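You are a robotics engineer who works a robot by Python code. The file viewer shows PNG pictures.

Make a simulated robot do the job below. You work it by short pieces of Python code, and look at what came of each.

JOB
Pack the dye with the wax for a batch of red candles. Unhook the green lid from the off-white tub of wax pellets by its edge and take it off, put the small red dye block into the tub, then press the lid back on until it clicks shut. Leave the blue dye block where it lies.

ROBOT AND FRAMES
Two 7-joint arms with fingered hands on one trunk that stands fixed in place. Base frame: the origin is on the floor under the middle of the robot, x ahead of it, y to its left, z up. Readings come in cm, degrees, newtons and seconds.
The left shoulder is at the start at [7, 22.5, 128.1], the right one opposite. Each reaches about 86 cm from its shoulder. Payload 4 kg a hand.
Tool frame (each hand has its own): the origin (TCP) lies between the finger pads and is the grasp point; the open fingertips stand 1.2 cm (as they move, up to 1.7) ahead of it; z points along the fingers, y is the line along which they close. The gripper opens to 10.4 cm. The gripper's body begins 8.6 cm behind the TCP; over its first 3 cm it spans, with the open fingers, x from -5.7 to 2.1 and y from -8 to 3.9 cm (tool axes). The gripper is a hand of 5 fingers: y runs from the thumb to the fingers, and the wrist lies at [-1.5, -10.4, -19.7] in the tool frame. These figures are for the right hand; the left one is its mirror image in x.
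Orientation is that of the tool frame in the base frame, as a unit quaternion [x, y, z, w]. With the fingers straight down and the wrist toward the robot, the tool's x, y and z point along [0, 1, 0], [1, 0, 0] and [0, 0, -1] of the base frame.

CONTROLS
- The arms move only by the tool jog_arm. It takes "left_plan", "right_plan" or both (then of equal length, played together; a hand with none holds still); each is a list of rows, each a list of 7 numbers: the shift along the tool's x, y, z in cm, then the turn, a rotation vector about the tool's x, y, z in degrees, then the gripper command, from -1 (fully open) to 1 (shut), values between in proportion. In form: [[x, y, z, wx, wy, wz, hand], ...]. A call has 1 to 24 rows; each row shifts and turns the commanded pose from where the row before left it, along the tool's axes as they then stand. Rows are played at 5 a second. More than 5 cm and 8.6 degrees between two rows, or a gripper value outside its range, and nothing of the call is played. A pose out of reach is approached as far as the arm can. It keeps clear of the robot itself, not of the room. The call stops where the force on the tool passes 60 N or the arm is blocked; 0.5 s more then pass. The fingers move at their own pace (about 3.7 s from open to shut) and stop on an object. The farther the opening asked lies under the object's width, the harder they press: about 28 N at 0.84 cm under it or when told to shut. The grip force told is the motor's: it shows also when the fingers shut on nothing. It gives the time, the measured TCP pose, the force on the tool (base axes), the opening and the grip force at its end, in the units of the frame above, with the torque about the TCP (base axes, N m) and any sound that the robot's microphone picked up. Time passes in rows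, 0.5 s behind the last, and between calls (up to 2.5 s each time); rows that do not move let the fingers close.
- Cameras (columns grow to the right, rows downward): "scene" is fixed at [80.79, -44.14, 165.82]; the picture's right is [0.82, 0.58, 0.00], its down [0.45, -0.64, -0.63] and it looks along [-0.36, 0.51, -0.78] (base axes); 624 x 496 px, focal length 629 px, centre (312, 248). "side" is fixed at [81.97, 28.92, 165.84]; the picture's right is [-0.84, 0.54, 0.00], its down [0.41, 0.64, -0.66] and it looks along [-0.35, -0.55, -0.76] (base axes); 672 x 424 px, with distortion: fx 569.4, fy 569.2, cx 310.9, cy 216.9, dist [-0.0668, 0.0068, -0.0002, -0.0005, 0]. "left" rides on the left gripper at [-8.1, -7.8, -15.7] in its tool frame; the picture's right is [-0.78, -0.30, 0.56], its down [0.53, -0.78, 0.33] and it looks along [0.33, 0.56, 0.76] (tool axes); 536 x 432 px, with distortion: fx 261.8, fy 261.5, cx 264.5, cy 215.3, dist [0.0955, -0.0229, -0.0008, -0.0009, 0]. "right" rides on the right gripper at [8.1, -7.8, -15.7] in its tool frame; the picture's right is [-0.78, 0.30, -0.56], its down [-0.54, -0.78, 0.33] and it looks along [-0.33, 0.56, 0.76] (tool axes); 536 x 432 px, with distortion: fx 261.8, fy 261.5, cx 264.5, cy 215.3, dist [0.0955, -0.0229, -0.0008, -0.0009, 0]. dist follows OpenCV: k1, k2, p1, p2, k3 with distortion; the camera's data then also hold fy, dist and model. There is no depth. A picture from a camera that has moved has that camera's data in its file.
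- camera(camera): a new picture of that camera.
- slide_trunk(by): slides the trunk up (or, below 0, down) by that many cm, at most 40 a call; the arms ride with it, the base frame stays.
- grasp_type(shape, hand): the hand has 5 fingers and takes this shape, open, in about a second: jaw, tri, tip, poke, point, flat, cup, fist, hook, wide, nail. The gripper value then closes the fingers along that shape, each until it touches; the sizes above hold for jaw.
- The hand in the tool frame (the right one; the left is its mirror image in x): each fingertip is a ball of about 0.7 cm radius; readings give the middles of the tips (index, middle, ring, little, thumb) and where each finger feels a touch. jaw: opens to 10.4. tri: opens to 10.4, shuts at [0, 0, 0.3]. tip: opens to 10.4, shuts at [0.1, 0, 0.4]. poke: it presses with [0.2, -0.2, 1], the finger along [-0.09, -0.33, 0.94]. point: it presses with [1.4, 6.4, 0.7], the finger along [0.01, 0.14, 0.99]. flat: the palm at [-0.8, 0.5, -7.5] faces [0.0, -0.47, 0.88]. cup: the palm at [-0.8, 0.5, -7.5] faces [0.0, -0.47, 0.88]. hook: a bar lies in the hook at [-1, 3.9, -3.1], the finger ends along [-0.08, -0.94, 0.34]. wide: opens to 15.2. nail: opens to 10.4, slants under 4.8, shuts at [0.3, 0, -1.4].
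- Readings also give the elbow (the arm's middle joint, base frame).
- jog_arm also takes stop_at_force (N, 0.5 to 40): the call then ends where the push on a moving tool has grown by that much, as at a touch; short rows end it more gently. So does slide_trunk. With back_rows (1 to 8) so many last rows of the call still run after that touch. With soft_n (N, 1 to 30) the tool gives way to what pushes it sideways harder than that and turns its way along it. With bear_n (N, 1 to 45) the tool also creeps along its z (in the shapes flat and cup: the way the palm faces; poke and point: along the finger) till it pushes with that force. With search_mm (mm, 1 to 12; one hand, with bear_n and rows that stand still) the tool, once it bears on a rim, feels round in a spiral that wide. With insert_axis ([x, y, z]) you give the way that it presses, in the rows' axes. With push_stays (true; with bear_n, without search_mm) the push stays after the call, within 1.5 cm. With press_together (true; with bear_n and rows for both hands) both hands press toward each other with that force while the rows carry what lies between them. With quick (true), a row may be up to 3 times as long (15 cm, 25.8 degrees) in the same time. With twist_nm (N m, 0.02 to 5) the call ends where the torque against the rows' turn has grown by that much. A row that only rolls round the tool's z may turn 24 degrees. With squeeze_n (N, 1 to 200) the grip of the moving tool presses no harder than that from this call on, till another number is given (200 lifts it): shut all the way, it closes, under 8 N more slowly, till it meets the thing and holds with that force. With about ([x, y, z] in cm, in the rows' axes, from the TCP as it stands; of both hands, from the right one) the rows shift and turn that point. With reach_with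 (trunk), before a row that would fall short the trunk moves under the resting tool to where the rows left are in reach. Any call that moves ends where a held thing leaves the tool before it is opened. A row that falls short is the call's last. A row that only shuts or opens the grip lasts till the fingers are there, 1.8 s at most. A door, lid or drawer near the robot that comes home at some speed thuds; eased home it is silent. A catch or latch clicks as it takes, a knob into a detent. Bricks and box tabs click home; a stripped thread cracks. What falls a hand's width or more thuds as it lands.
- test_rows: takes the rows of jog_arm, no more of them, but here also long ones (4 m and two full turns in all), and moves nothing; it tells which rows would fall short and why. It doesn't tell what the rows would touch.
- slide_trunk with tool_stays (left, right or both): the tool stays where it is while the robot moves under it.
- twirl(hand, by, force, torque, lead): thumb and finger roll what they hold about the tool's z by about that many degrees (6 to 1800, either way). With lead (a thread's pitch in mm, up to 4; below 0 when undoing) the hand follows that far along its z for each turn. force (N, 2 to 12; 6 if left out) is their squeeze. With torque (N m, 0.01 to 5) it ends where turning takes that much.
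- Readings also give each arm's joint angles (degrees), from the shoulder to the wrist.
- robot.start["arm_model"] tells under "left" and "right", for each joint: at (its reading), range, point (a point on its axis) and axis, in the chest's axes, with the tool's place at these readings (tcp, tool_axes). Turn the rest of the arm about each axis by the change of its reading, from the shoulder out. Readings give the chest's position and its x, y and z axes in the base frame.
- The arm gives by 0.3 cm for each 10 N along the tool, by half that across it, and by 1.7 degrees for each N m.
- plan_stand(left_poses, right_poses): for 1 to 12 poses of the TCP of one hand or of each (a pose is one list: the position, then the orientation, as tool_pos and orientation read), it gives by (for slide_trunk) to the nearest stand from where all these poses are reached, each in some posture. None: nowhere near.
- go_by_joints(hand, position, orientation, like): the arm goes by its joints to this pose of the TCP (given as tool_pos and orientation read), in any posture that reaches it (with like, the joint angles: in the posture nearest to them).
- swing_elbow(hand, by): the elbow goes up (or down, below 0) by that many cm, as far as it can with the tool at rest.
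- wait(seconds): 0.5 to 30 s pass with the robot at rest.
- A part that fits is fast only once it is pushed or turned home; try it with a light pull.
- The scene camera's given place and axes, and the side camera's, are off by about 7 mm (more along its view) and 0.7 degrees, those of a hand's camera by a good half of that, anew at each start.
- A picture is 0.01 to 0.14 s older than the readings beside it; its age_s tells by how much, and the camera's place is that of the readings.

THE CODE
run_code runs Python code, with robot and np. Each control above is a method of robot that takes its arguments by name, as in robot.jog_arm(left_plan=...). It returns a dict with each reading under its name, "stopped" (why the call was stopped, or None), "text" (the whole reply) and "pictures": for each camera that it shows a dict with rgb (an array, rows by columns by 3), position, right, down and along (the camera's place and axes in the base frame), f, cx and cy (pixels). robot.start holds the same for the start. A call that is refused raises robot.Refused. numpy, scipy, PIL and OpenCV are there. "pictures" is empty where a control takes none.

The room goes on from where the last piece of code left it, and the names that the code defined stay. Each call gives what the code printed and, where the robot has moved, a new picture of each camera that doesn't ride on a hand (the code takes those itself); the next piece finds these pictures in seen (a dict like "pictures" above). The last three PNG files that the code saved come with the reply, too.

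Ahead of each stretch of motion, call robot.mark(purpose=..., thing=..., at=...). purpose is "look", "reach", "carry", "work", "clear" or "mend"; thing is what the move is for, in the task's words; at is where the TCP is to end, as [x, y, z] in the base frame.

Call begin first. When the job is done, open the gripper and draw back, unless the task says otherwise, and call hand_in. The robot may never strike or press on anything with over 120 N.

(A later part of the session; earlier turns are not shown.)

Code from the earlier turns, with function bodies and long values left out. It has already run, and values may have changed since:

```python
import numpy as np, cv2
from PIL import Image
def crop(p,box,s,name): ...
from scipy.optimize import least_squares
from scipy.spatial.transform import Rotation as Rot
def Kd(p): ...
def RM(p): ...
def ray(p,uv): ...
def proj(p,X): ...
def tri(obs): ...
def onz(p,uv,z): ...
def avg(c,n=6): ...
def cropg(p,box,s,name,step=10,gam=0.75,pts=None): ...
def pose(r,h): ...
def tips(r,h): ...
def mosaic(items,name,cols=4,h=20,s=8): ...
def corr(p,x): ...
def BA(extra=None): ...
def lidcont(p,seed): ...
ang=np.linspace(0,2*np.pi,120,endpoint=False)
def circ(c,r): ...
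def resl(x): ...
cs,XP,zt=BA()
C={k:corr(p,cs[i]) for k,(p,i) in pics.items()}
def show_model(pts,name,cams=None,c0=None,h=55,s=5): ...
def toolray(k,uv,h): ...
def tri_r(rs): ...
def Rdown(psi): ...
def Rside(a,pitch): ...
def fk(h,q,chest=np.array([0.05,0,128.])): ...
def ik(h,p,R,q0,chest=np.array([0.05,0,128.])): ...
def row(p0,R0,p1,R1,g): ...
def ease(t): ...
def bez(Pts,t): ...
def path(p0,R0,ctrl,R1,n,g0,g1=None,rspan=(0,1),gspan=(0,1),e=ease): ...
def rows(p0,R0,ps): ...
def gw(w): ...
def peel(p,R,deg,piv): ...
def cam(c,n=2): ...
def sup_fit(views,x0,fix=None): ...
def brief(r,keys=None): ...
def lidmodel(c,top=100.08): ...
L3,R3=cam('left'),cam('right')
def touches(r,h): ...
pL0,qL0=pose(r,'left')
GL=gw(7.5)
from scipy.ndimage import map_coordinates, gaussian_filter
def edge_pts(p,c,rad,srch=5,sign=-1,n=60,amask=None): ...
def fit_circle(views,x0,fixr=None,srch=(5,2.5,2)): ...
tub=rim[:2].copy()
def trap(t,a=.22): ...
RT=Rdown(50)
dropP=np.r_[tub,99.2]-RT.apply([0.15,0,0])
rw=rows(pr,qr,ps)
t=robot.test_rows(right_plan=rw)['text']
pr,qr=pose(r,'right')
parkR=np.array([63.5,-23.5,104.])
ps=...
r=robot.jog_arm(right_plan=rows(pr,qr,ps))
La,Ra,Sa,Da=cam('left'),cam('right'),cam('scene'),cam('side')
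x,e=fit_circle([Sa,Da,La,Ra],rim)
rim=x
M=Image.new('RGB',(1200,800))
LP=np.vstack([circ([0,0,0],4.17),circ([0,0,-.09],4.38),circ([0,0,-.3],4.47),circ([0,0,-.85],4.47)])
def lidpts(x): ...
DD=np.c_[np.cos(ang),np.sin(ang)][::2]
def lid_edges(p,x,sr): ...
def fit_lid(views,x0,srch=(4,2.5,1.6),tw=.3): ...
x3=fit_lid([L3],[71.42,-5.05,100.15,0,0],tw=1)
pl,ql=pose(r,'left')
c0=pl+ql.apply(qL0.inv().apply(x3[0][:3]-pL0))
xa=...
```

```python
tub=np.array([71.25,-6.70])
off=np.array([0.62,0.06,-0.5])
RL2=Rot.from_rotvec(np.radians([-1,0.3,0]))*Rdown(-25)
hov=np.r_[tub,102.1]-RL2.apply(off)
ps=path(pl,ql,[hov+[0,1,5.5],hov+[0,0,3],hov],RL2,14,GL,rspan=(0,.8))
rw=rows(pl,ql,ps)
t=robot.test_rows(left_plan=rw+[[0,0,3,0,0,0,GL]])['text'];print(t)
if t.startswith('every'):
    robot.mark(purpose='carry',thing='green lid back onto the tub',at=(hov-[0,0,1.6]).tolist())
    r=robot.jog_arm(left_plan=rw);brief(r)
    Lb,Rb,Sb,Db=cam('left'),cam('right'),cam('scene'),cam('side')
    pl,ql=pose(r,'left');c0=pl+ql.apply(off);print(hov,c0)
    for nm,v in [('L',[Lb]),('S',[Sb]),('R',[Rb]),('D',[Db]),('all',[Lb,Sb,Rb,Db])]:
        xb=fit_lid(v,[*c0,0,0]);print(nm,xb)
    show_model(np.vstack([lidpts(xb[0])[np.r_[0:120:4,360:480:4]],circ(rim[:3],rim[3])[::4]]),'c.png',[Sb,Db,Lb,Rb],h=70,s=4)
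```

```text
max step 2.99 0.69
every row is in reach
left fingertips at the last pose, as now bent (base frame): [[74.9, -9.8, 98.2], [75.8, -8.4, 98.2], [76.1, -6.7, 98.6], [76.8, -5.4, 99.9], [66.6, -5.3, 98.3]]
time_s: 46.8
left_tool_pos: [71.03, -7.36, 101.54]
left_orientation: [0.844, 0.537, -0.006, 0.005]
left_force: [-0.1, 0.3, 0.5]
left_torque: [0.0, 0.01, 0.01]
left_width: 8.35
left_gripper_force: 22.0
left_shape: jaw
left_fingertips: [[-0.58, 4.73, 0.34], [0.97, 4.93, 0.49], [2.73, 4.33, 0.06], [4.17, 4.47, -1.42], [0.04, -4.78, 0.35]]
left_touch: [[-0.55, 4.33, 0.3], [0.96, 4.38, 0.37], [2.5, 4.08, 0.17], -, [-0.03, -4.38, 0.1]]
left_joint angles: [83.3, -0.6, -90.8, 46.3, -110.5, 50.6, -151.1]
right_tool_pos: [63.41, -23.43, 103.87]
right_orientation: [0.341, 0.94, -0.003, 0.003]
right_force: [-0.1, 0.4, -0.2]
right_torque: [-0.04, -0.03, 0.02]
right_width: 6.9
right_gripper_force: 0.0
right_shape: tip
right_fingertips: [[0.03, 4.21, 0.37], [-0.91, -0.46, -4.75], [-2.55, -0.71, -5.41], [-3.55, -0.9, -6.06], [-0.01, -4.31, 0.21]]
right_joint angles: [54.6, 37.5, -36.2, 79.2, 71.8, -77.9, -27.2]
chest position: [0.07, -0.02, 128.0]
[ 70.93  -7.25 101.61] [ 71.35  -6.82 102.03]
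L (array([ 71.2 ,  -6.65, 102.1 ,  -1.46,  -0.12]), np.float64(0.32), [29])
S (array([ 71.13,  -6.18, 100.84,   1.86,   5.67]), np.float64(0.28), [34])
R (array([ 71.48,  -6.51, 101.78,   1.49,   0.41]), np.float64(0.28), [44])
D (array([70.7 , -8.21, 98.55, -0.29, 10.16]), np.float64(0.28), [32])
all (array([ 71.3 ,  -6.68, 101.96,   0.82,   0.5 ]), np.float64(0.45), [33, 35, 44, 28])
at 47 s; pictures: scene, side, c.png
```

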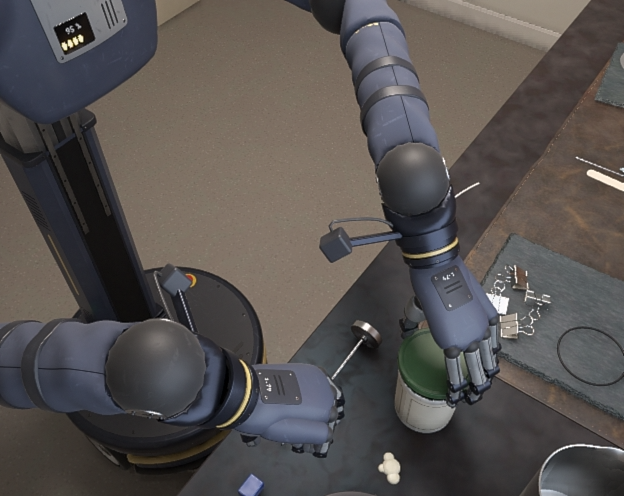

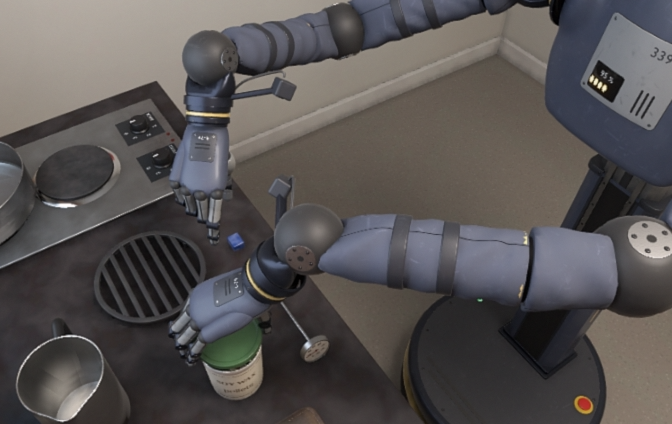

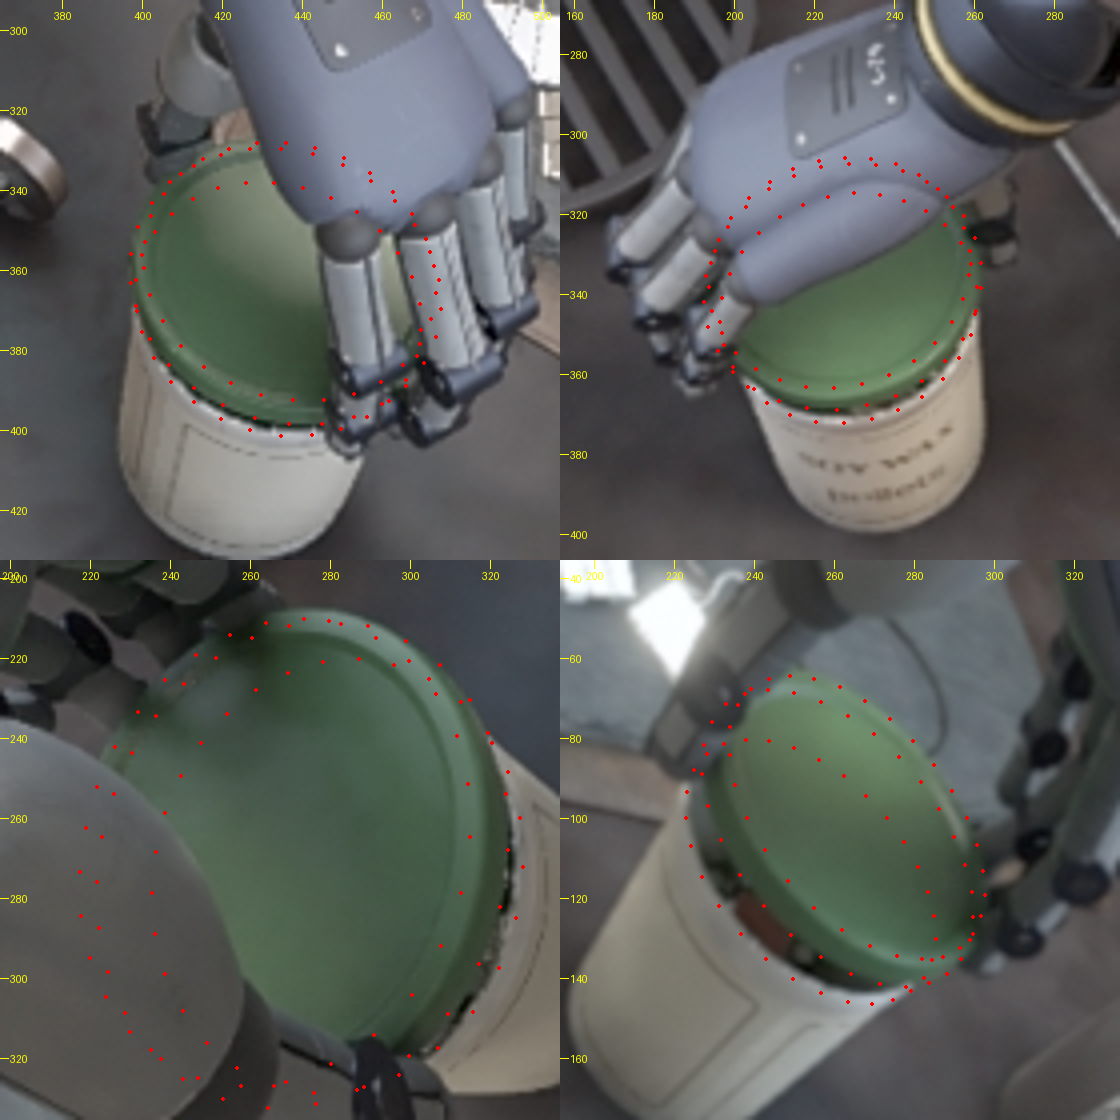

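```python
pl,ql=pose(r,'left')
ps=[(pl+[-.04*min(1,d),0,-d],ql,GL) for d in [.25,.55,.85,1.1,1.3,1.45,1.6,1.75,1.9]]
r=robot.jog_arm(left_plan=rows(pl,ql,ps),stop_at_force=5);brief(r)
Lc,Rc,Sc,Dc=cam('left'),cam('right'),cam('scene'),cam('side')
pl,ql=pose(r,'left');c0=pl+ql.apply(off);print(c0)
xc=fit_lid([Lc,Sc,Rc,Dc],[*c0,0,0]);print(xc)
show_model(np.array([[*tub,zt]]),'c.png',[Sc,Dc,Lc,Rc],c0=np.r_[tub,99],h=70,s=4)
```

```text
max step 0.3 0.0
time_s: 49.5
left_tool_pos: [70.88, -7.23, 99.82]
left_orientation: [0.844, 0.537, -0.006, 0.005]
left_force: [0.7, 0.1, 0.5]
left_torque: [-0.01, -0.05, -0.01]
left_width: 8.35
left_gripper_force: 21.9
left_shape: jaw
left_fingertips: [[-0.58, 4.73, 0.34], [1.07, 4.87, 0.34], [2.73, 4.33, 0.06], [4.17, 4.47, -1.42], [0.04, -4.78, 0.35]]
left_touch: [[-0.45, 4.3, 0.27], [1.08, 4.35, 0.49], [2.51, 4.02, 0.05], -, [0.03, -4.4, 0.03]]
left_joint angles: [81.7, -1.1, -91.5, 45.1, -111.1, 48.9, -151.2]
right_tool_pos: [63.39, -23.43, 103.88]
right_orientation: [0.341, 0.94, -0.003, 0.003]
right_force: [0.0, 0.4, 0.2]
right_torque: [-0.02, 0.02, 0.0]
right_width: 6.9
right_gripper_force: 0.0
right_shape: tip
right_fingertips: [[0.03, 4.21, 0.37], [-0.91, -0.46, -4.75], [-2.55, -0.71, -5.41], [-3.55, -0.9, -6.06], [-0.01, -4.31, 0.21]]
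right_joint angles: [54.6, 37.5, -36.2, 79.2, 71.8, -77.9, -27.2]
chest position: [0.05, -0.02, 128.0]
[ 71.2   -6.69 100.31]
(array([ 71.24,  -6.69, 100.33,  -0.77,   0.79]), np.float64(0.29), [33, 30, 40, 29])
at 50 s; pictures: scene, side, c.png
```

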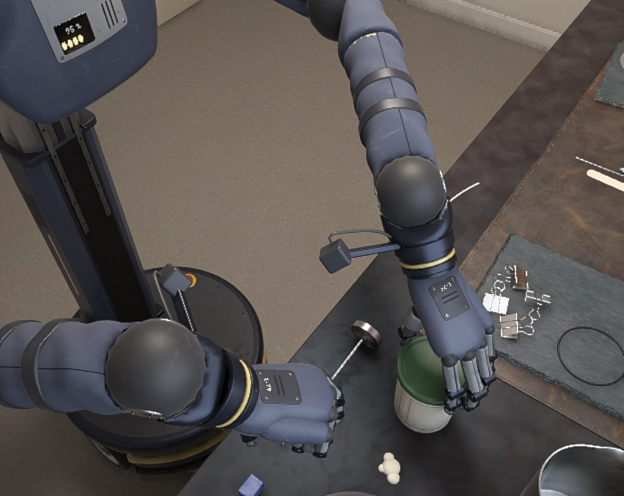

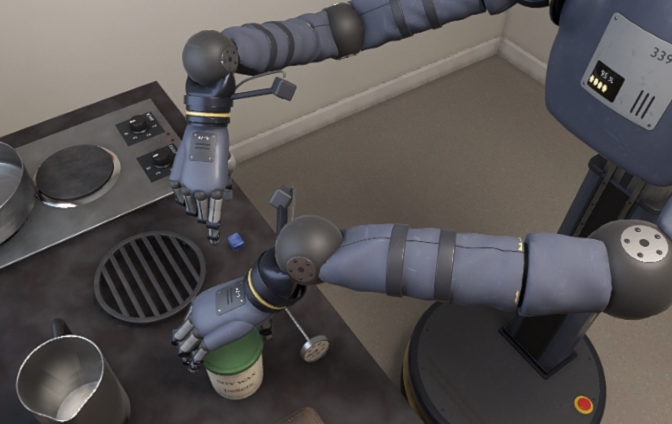

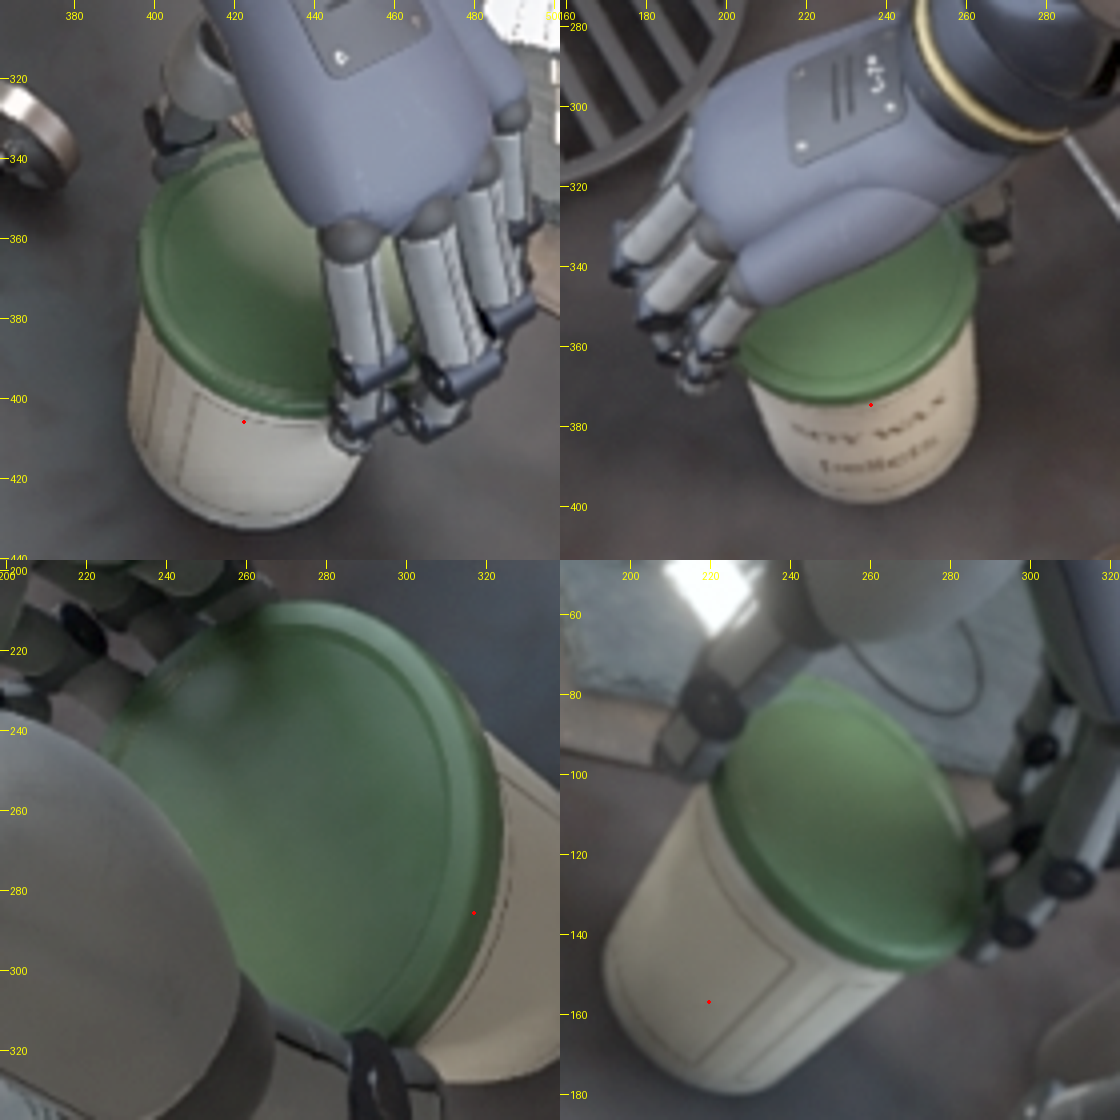

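```python
pl,ql=pose(r,'left')
ps=[(pl+[0,0,-d],ql,GL) for d in np.arange(1,10)*.11]
robot.mark(purpose='work',thing='press the green lid home on the tub',at=(pl-[0,0,.35]).tolist())
r=robot.jog_arm(left_plan=rows(pl,ql,ps),stop_at_force=24);brief(r)
Ld,Rd,Sd,Dd=cam('left',1),cam('right',1),cam('scene',1),cam('side',1)
pl,ql=pose(r,'left');c0=pl+ql.apply(off);print(c0)
xd=fit_lid([Ld,Sd,Rd,Dd],[*tub,100.2,0,0]);print(xd)
show_model(np.array([[*tub,zt]]),'c.png',[Sd,Dd,Ld,Rd],c0=np.r_[tub,99],h=70,s=4)
```

```text
max step 0.11 0.0
time_s: 52.1
left_tool_pos: [70.82, -7.36, 99.53]
left_orientation: [0.844, 0.536, -0.003, 0.011]
left_force: [0.9, -0.2, 14.3]
left_torque: [0.04, -0.05, 0.02]
left_width: 8.29
left_gripper_force: 21.8
left_shape: jaw
left_fingertips: [[-0.58, 4.73, 0.34], [1.07, 4.87, 0.34], [2.73, 4.44, 0.05], [4.17, 4.47, -1.42], [0.04, -4.78, 0.35]]
left_touch: [[-0.5, 4.3, 0.25], [0.99, 4.39, 0.38], [2.45, 3.94, 0.11], -, [-0.02, -4.45, 0.02]]
left_joint angles: [81.3, -1.3, -91.7, 44.8, -111.7, 48.0, -151.0]
right_tool_pos: [63.11, -23.56, 104.03]
right_orientation: [0.341, 0.94, -0.002, 0.003]
right_force: [-1.0, 0.2, 0.0]
right_torque: [-0.01, 0.0, -0.03]
right_width: 6.9
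right_gripper_force: 0.1
right_shape: tip
right_fingertips: [[0.03, 4.21, 0.37], [-0.91, -0.46, -4.75], [-2.55, -0.71, -5.41], [-3.55, -0.9, -6.06], [-0.01, -4.31, 0.21]]
right_joint angles: [54.6, 37.5, -36.2, 79.2, 71.8, -77.8, -27.2]
chest position: [-0.22, 0.1, 128.09]
[ 71.13  -6.81 100.02]
(array([ 71.23,  -6.76, 100.2 ,  -0.46,  -0.47]), np.float64(0.29), [31, 32, 41, 28])
at 53 s; pictures: scene, side, c.png
```

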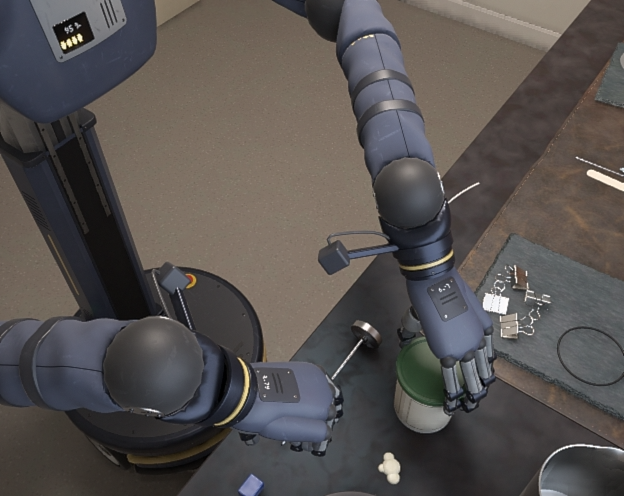

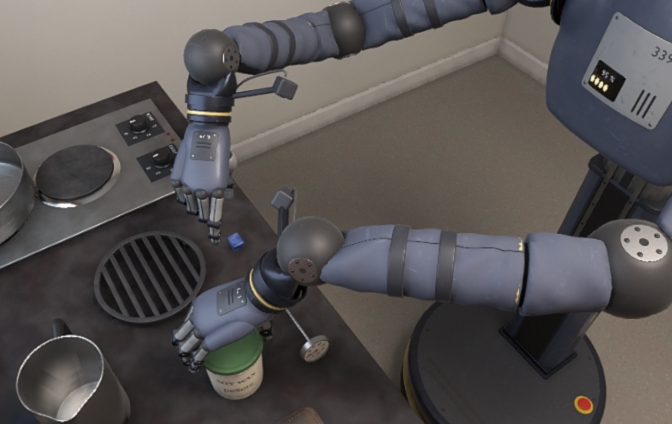

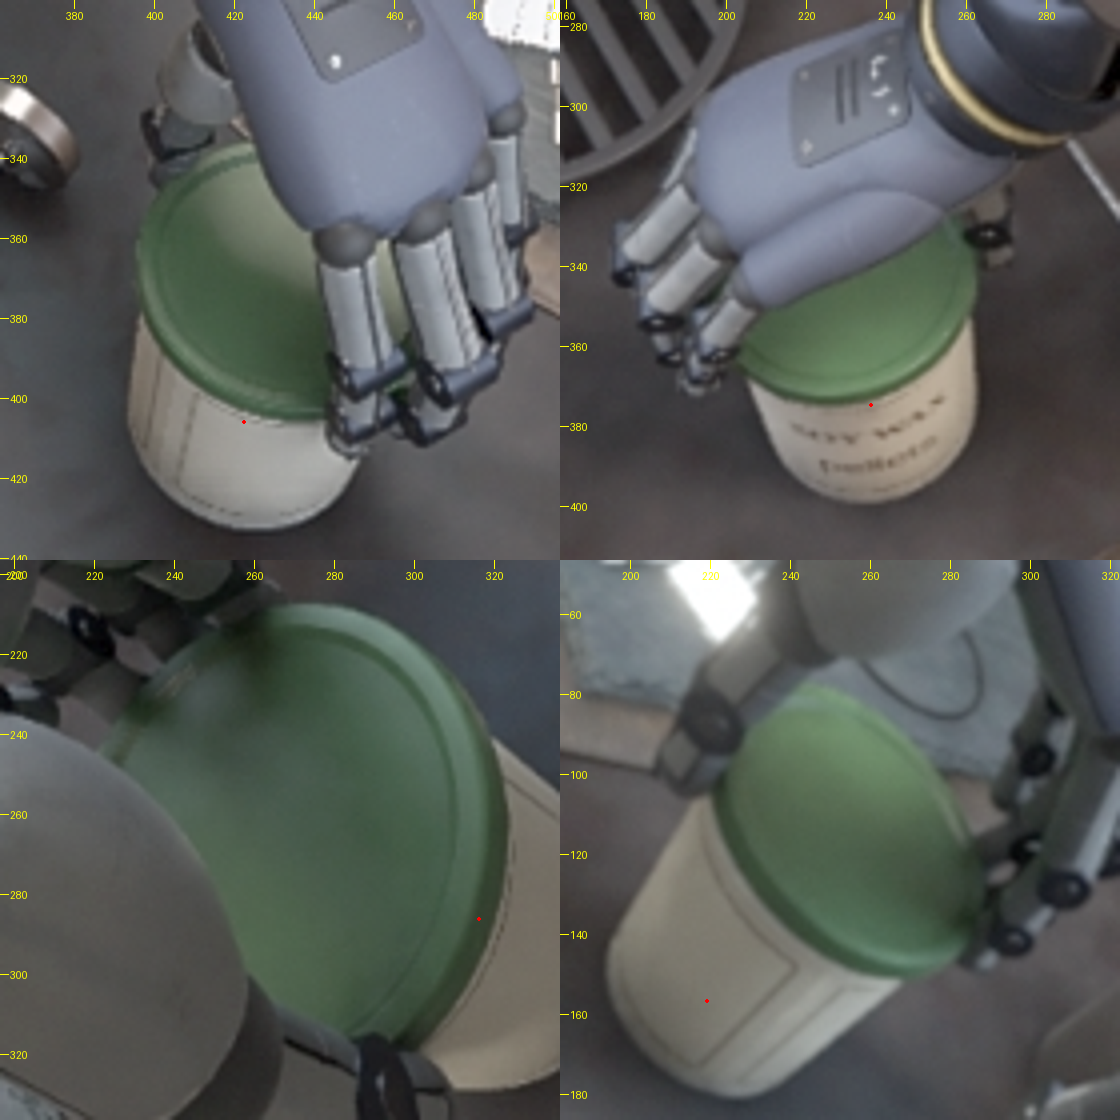

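```python
pl,ql=pose(r,'left')
ps=[(pl+[0,0,-d],ql,GL) for d in np.arange(1,9)*.125]
r=robot.jog_arm(left_plan=rows(pl,ql,ps),stop_at_force=20,squeeze_n=28);brief(r)
Ld,Rd,Sd,Dd=cam('left',1),cam('right',1),cam('scene',1),cam('side',1)
pl,ql=pose(r,'left');c0=pl+ql.apply(off);print(c0)
xd=fit_lid([Ld,Sd,Rd,Dd],[*tub,100.2,0,0]);print(xd)
show_model(np.array([[*tub,zt]]),'c.png',[Sd,Dd,Ld,Rd],c0=np.r_[tub,99],h=70,s=4)
```

```text
max step 0.12 0.0
time_s: 54.9
left_tool_pos: [70.82, -7.38, 98.64]
left_orientation: [0.844, 0.536, -0.004, 0.01]
left_force: [-2.0, 1.7, 14.4]
left_torque: [-0.02, -0.08, -0.02]
left_width: 7.87
left_gripper_force: 14.3
left_shape: jaw
left_fingertips: [[-0.65, 4.7, 0.45], [1.23, 4.49, 0.35], [2.93, 4.4, 0.03], [4.17, 4.47, -1.42], [-0.01, -4.68, 0.32]]
left_touch: [[-0.56, 4.31, -0.42], [1.21, 4.22, 0.11], [2.55, 4.09, -0.36], -, [0.08, -4.32, -0.52]]
left_joint angles: [80.5, -1.8, -91.8, 43.7, -111.6, 47.3, -151.5]
right_tool_pos: [63.2, -23.46, 104.05]
right_orientation: [0.341, 0.94, -0.002, 0.003]
right_force: [0.3, 0.0, 0.0]
right_torque: [-0.01, 0.02, 0.03]
right_width: 6.9
right_gripper_force: 0.0
right_shape: tip
right_fingertips: [[0.03, 4.21, 0.37], [-0.91, -0.46, -4.75], [-2.55, -0.71, -5.41], [-3.55, -0.9, -6.06], [-0.01, -4.31, 0.21]]
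right_joint angles: [54.6, 37.5, -36.2, 79.2, 71.8, -77.9, -27.2]
chest position: [-0.16, 0.08, 128.06]
heard: snap
[71.14 -6.83 99.13]
(array([ 71.28,  -6.69, 100.21,  -0.54,   0.01]), np.float64(0.35), [31, 30, 42, 25])
at 57 s; pictures: scene, side, c.png
```

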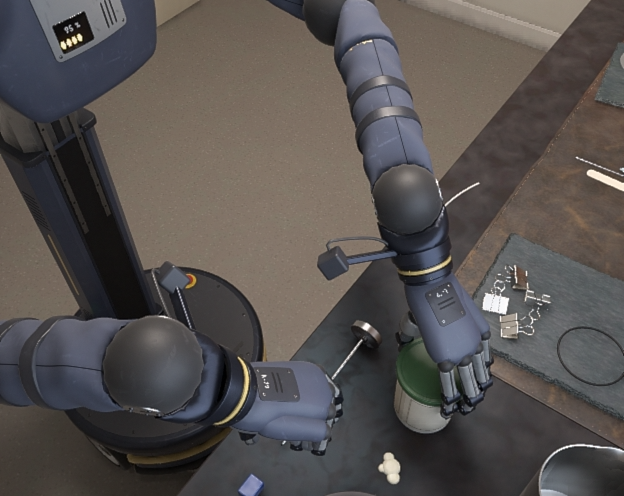

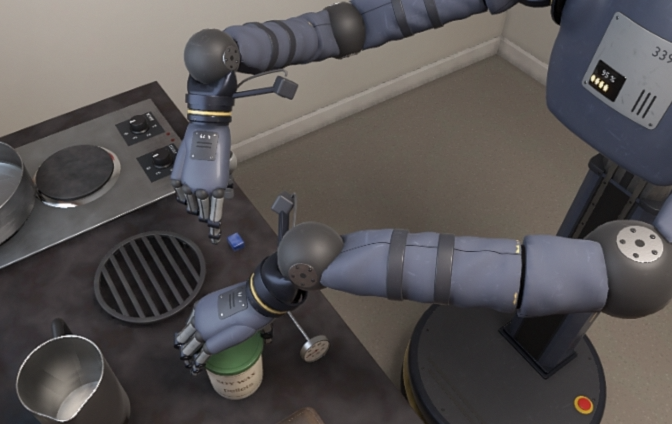

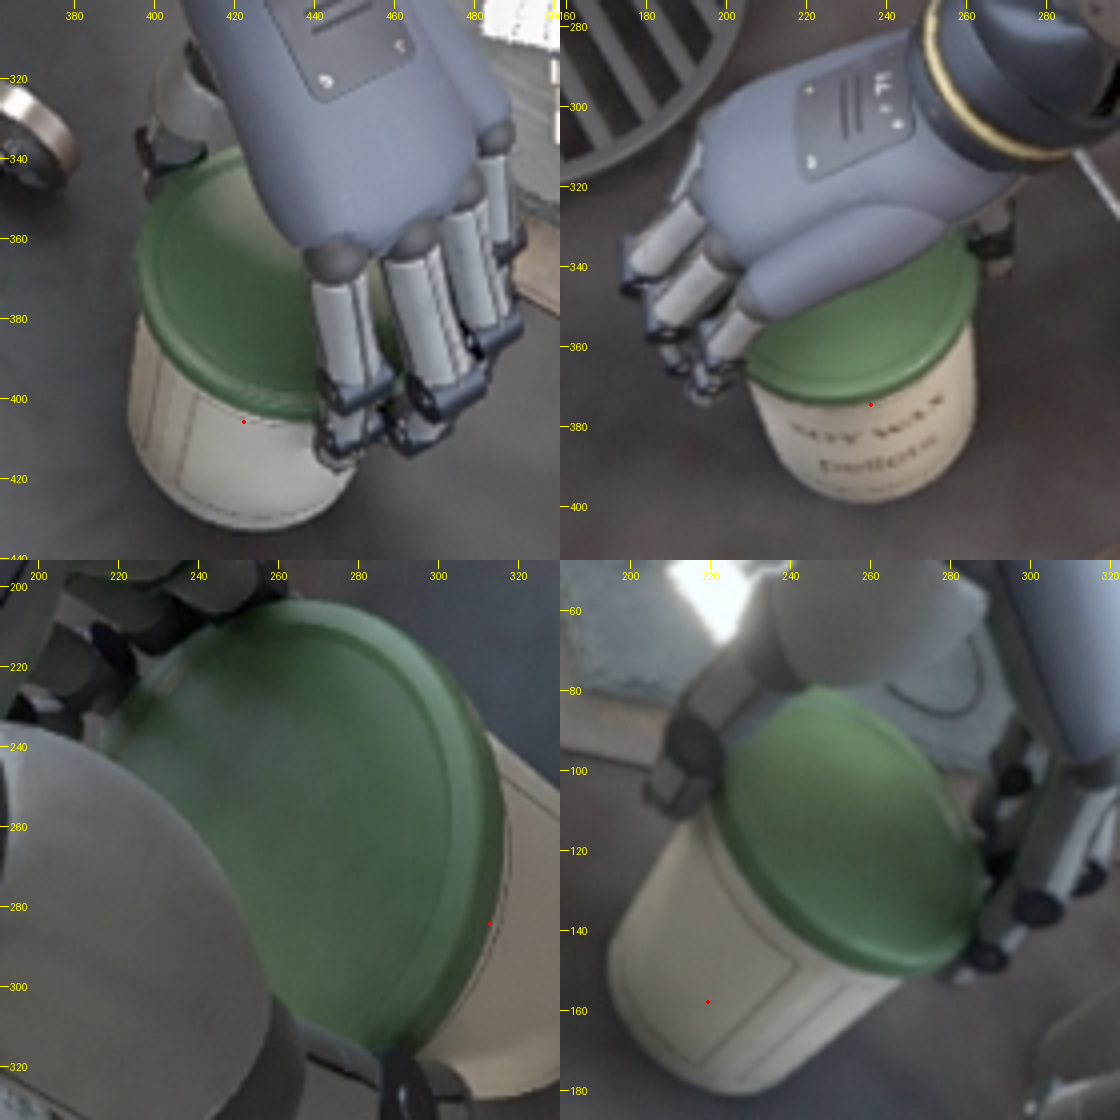

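```python
pl,ql=pose(r,'left')
seq=[(.3,GL),(.6,GL),(.6,gw(9.5)),(.9,gw(9.5)),(1.3,gw(9.5)),(1.65,gw(9.5)),(1.65,gw(8.0)),(1.65,gw(8.0)),(1.65,gw(8.0))]
ps=[(pl+[0,0,d],ql,g) for d,g in seq]
robot.mark(purpose='work',thing='check the green lid with a light pull',at=[70.9,-7.3,100.4])
r=robot.jog_arm(left_plan=rows(pl,ql,ps),squeeze_n=10);brief(r)
Le,Re,Se,De=cam('left'),cam('right'),cam('scene'),cam('side')
xe=fit_lid([Le,Se,Re,De],[*tub,100.2,0,0]);print(xe)
show_model(circ([*tub,zt],3.75)[::6],'c.png',[Se,De,Le,Re],c0=np.r_[tub,99],h=70,s=4)
```

```text
max step 0.4 0.0
time_s: 61.1
left_tool_pos: [70.94, -7.37, 99.47]
left_orientation: [0.844, 0.537, -0.005, 0.008]
left_force: [-0.5, 0.5, 2.2]
left_mean force: [0.19, -0.11, 0.92]
left_torque: [-0.1, -0.07, -0.01]
left_width: 9.23
left_gripper_force: 10.4
left_shape: jaw
left_fingertips: [[-0.56, 4.99, 0.51], [1.18, 4.98, 0.39], [2.85, 4.7, 0.01], [4.17, 4.47, -1.42], [-0.01, -5.08, 0.46]]
left_touch: [[-0.56, 4.18, -0.6], [1.11, 4.33, 0.37], [2.57, 4.12, 0.04], -, [-0.02, -4.32, -0.75]]
left_joint angles: [81.4, -1.3, -91.7, 44.9, -111.3, 48.3, -151.0]
right_tool_pos: [63.32, -23.5, 103.98]
right_orientation: [0.341, 0.94, -0.002, 0.002]
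right_force: [0.0, -0.6, -1.4]
right_mean force: [-0.11, -0.09, -0.31]
right_torque: [-0.01, 0.0, 0.02]
right_width: 6.9
right_gripper_force: 0.1
right_shape: tip
right_fingertips: [[0.03, 4.21, 0.37], [-0.91, -0.46, -4.75], [-2.55, -0.71, -5.41], [-3.55, -0.9, -6.06], [-0.01, -4.31, 0.21]]
right_joint angles: [54.6, 37.5, -36.2, 79.2, 71.8, -77.9, -27.2]
chest position: [-0.01, -0.1, 128.06]
(array([ 71.41,  -6.5 , 100.25,  -0.35,   0.12]), np.float64(0.26), [30, 30, 40, 27])
at 65 s; pictures: scene, side, c.png
```

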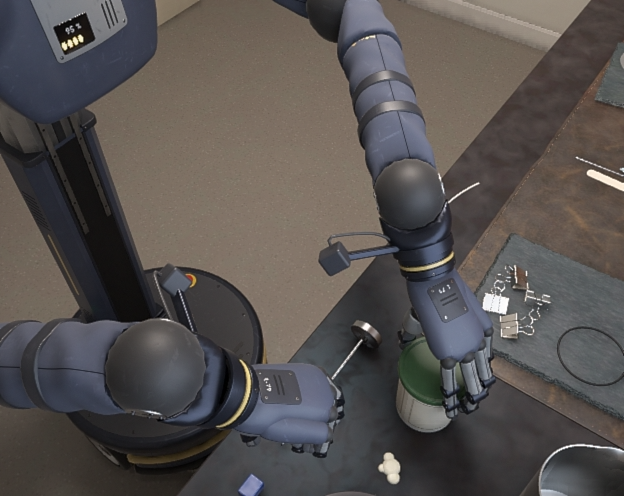

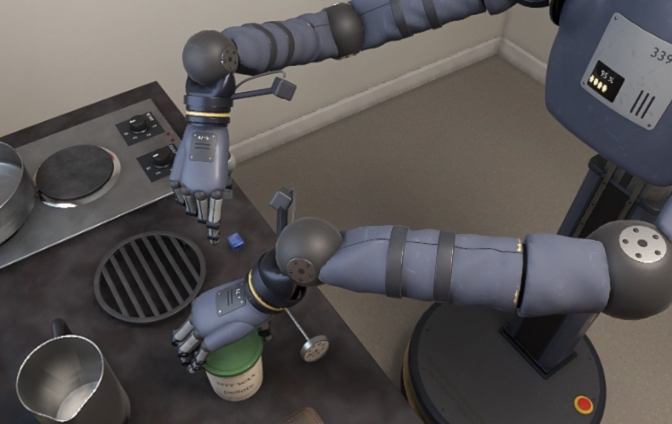

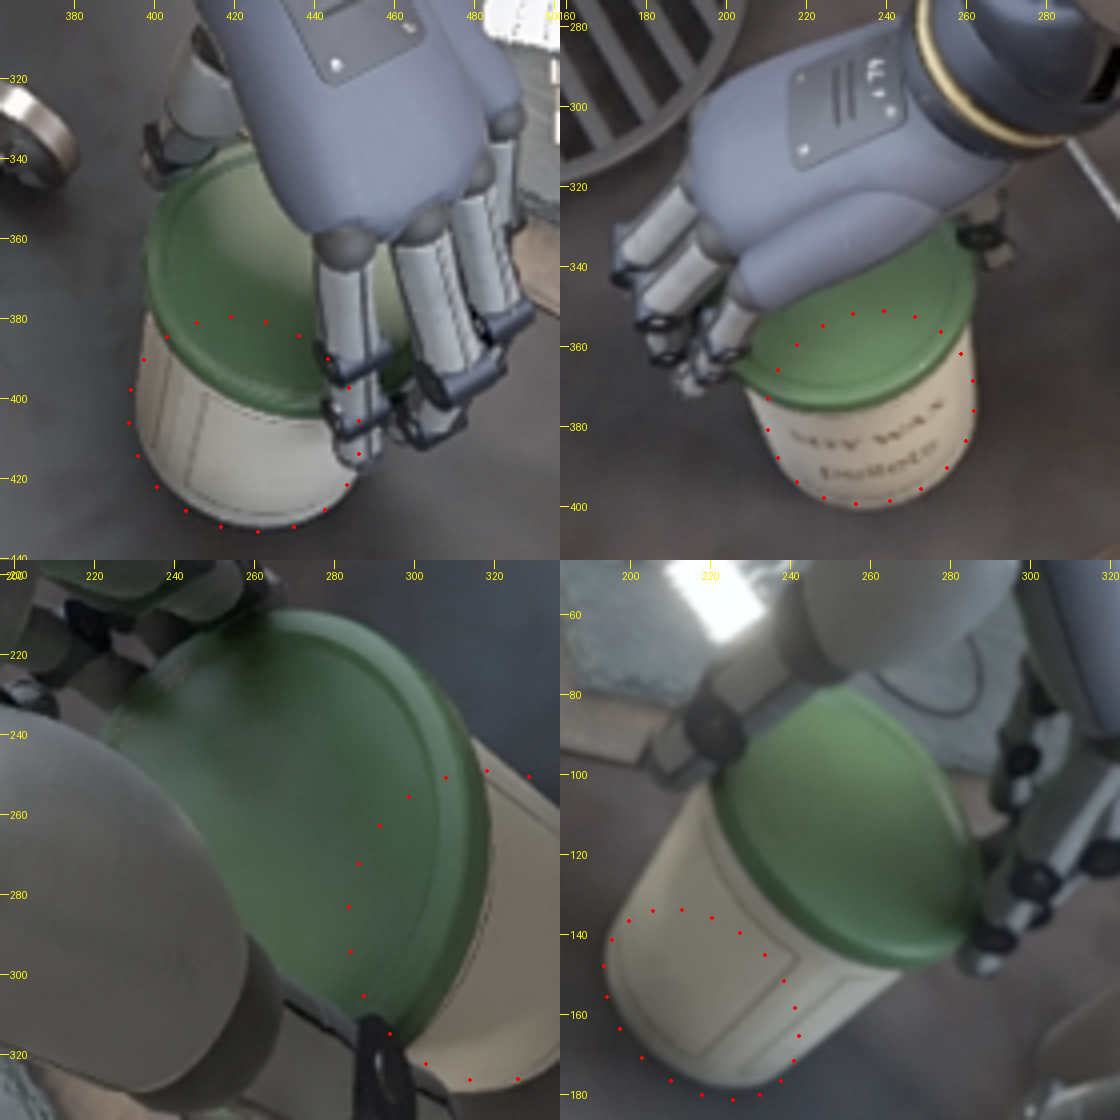

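```python
pl,ql=pose(r,'left');G8=gw(8.0)
ps=[(pl+[0,0,d],ql,G8) for d in [.2,.5,.75,.75,.75,.75]]
r=robot.jog_arm(left_plan=rows(pl,ql,ps));brief(r)
Lf,Rf,Sf,Df=cam('left',1),cam('right',1),cam('scene',1),cam('side',1)
xf=fit_lid([Lf,Sf,Rf,Df],[71.41,-6.5,100.9,0,0]);print(xf)
show_model(circ([71.41,-6.5,zt],3.75)[::6],'c.png',[Se,Sf,Re,Rf],c0=np.r_[tub,96],h=70,s=4)
```

```text
max step 0.3 0.0
time_s: 68.3
left_tool_pos: [70.89, -7.34, 100.12]
left_orientation: [0.844, 0.536, -0.006, 0.006]
left_force: [0.4, -0.8, -1.7]
left_mean force: [0.0, 0.11, -1.27]
left_torque: [-0.01, -0.01, 0.02]
left_width: 9.25
left_gripper_force: 10.1
left_shape: jaw
left_fingertips: [[-0.54, 5.11, 0.45], [1.11, 4.99, 0.44], [2.68, 4.78, 0.1], [4.26, 4.81, -1.34], [-0.05, -4.84, 0.35]]
left_touch: [[-0.68, 4.32, -0.51], [0.98, 4.49, 0.38], [2.43, 4.3, 0.06], -, [-0.01, -4.22, -0.49]]
left_joint angles: [82.1, -1.1, -91.5, 45.3, -110.9, 49.2, -151.1]
right_tool_pos: [63.36, -23.5, 103.95]
right_orientation: [0.341, 0.94, -0.002, 0.002]
right_force: [0.6, -0.7, 0.2]
right_mean force: [0.04, 0.3, 0.18]
right_torque: [0.01, 0.01, 0.03]
right_width: 6.9
right_gripper_force: 0.0
right_shape: tip
right_fingertips: [[0.03, 4.21, 0.37], [-0.91, -0.46, -4.75], [-2.55, -0.71, -5.41], [-3.55, -0.9, -6.06], [-0.01, -4.31, 0.21]]
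right_joint angles: [54.6, 37.5, -36.2, 79.2, 71.8, -77.9, -27.2]
chest position: [0.04, -0.1, 128.06]
(array([ 71.46,  -6.47, 100.86,   1.29,   1.66]), np.float64(0.43), [22, 30, 41, 27])
at 70 s; pictures: scene, side, c.png
```

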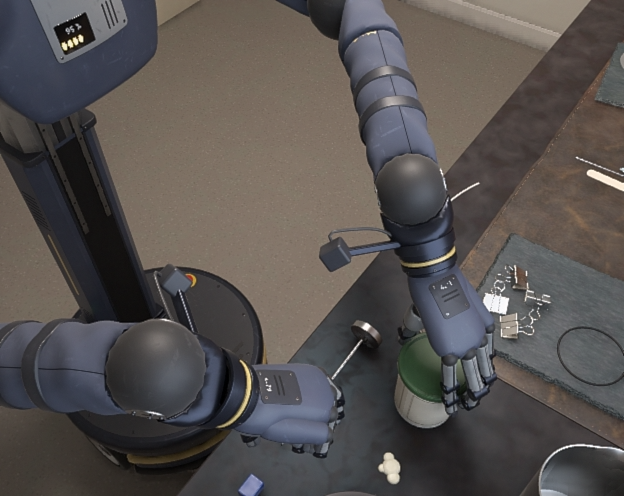

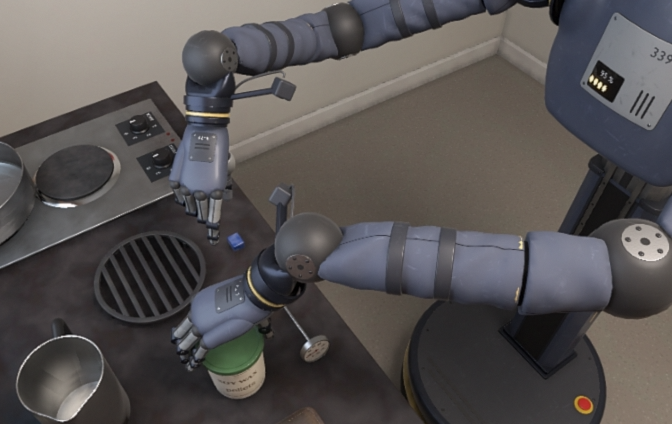

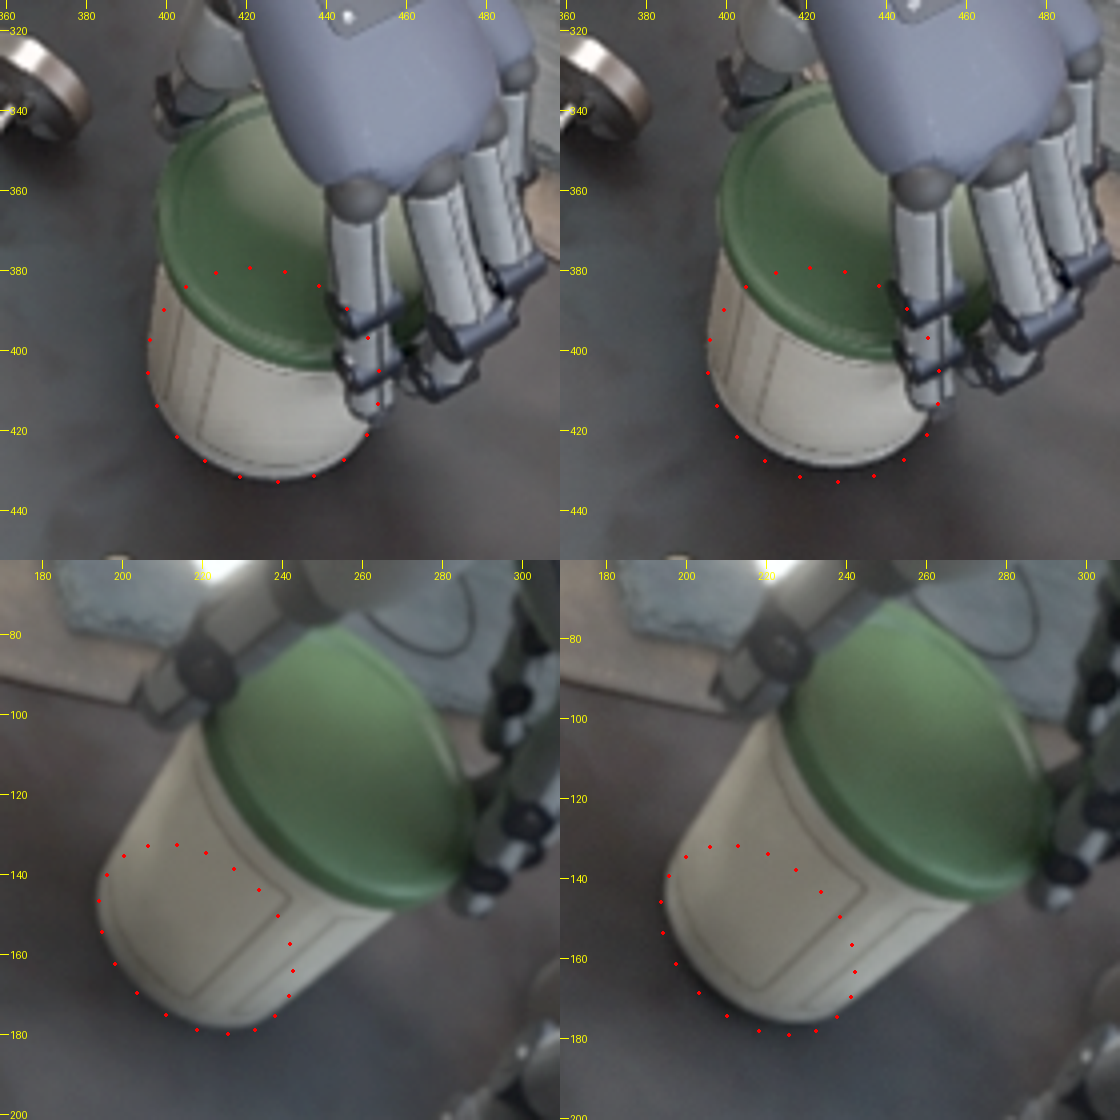

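```python
pl,ql=pose(r,'left')
dn=pl-[0,0,.72]
endL=np.array([63.,8.,113.])
ps=[(pl-[0,0,d],ql,G8) for d in [.25,.5,.72]]+[(dn,ql,G8),(dn,ql,-1),(dn,ql,-1)]+path(dn,ql,[dn+[0,0,6],dn+[0,0,10],endL],ql,14,-1)
robot.mark(purpose='clear',thing='shut tub of wax pellets',at=endL.tolist())
r=robot.jog_arm(left_plan=rows(pl,ql,ps));brief(r)
Lg,Rg,Sg,Dg=cam('left'),cam('right'),cam('scene'),cam('side')
xg=fit_lid([Lg,Sg,Rg,Dg],[71.41,-6.5,100.2,0,0]);print(xg)
print('fixed cams now',fit_lid([Sg,Dg],xg[0]),'start',fit_lid([C['S'],C['D']],[71.21,-5.26,100.16,0,0]))
show_model(np.array([[*tub,zt]]),'c.png',[C['S'],Sg,C['D'],Dg],c0=np.r_[tub,96],h=60,s=5)
cropg(Rg,(0,0,536,432),2,'a.png',50,pts=proj(Rg,np.array([XP[k] for k in ['b1','b2','b4','ttip','stem']])))
cropg(Lg,(0,0,536,432),2,'b.png',50)
```

```text
max step 3.08 0.0
time_s: 78.3
left_tool_pos: [62.96, 8.1, 113.03]
left_orientation: [0.844, 0.536, -0.006, 0.007]
left_force: [-0.2, -0.4, -0.3]
left_torque: [0.02, 0.03, 0.0]
left_width: 9.86
left_gripper_force: 0.1
left_shape: jaw
left_fingertips: [[-0.61, 5.68, 0.3], [1.07, 5.97, 0.52], [2.6, 6.04, 0.04], [4.27, 5.67, -1.86], [0.03, -6.02, 0.07]]
left_joint angles: [93.2, 33.2, -86.4, 89.9, -107.5, 63.5, -143.9]
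right_tool_pos: [63.33, -23.48, 103.96]
right_orientation: [0.341, 0.94, -0.002, 0.002]
right_force: [0.0, 0.1, -0.4]
right_torque: [-0.01, -0.01, 0.01]
right_width: 6.9
right_gripper_force: 0.1
right_shape: tip
right_fingertips: [[0.03, 4.21, 0.37], [-0.91, -0.46, -4.75], [-2.55, -0.71, -5.41], [-3.55, -0.9, -6.06], [-0.01, -4.31, 0.21]]
right_joint angles: [54.6, 37.5, -36.2, 79.2, 71.8, -77.9, -27.2]
chest position: [0.01, -0.08, 128.01]
(array([ 71.14,  -6.36, 100.18,  -0.42,  -0.5 ]), np.float64(0.34), [49, 60, 60, 56])
fixed cams now (array([ 71.1 ,  -6.35, 100.16,   0.24,  -0.25]), np.float64(0.18), [60, 57]) start (array([ 71.21,  -5.23, 100.17,   0.23,  -0.16]), np.float64(0.21), [60, 59])
at 78 s; pictures: scene, side, c.png, a.png, b.png
```

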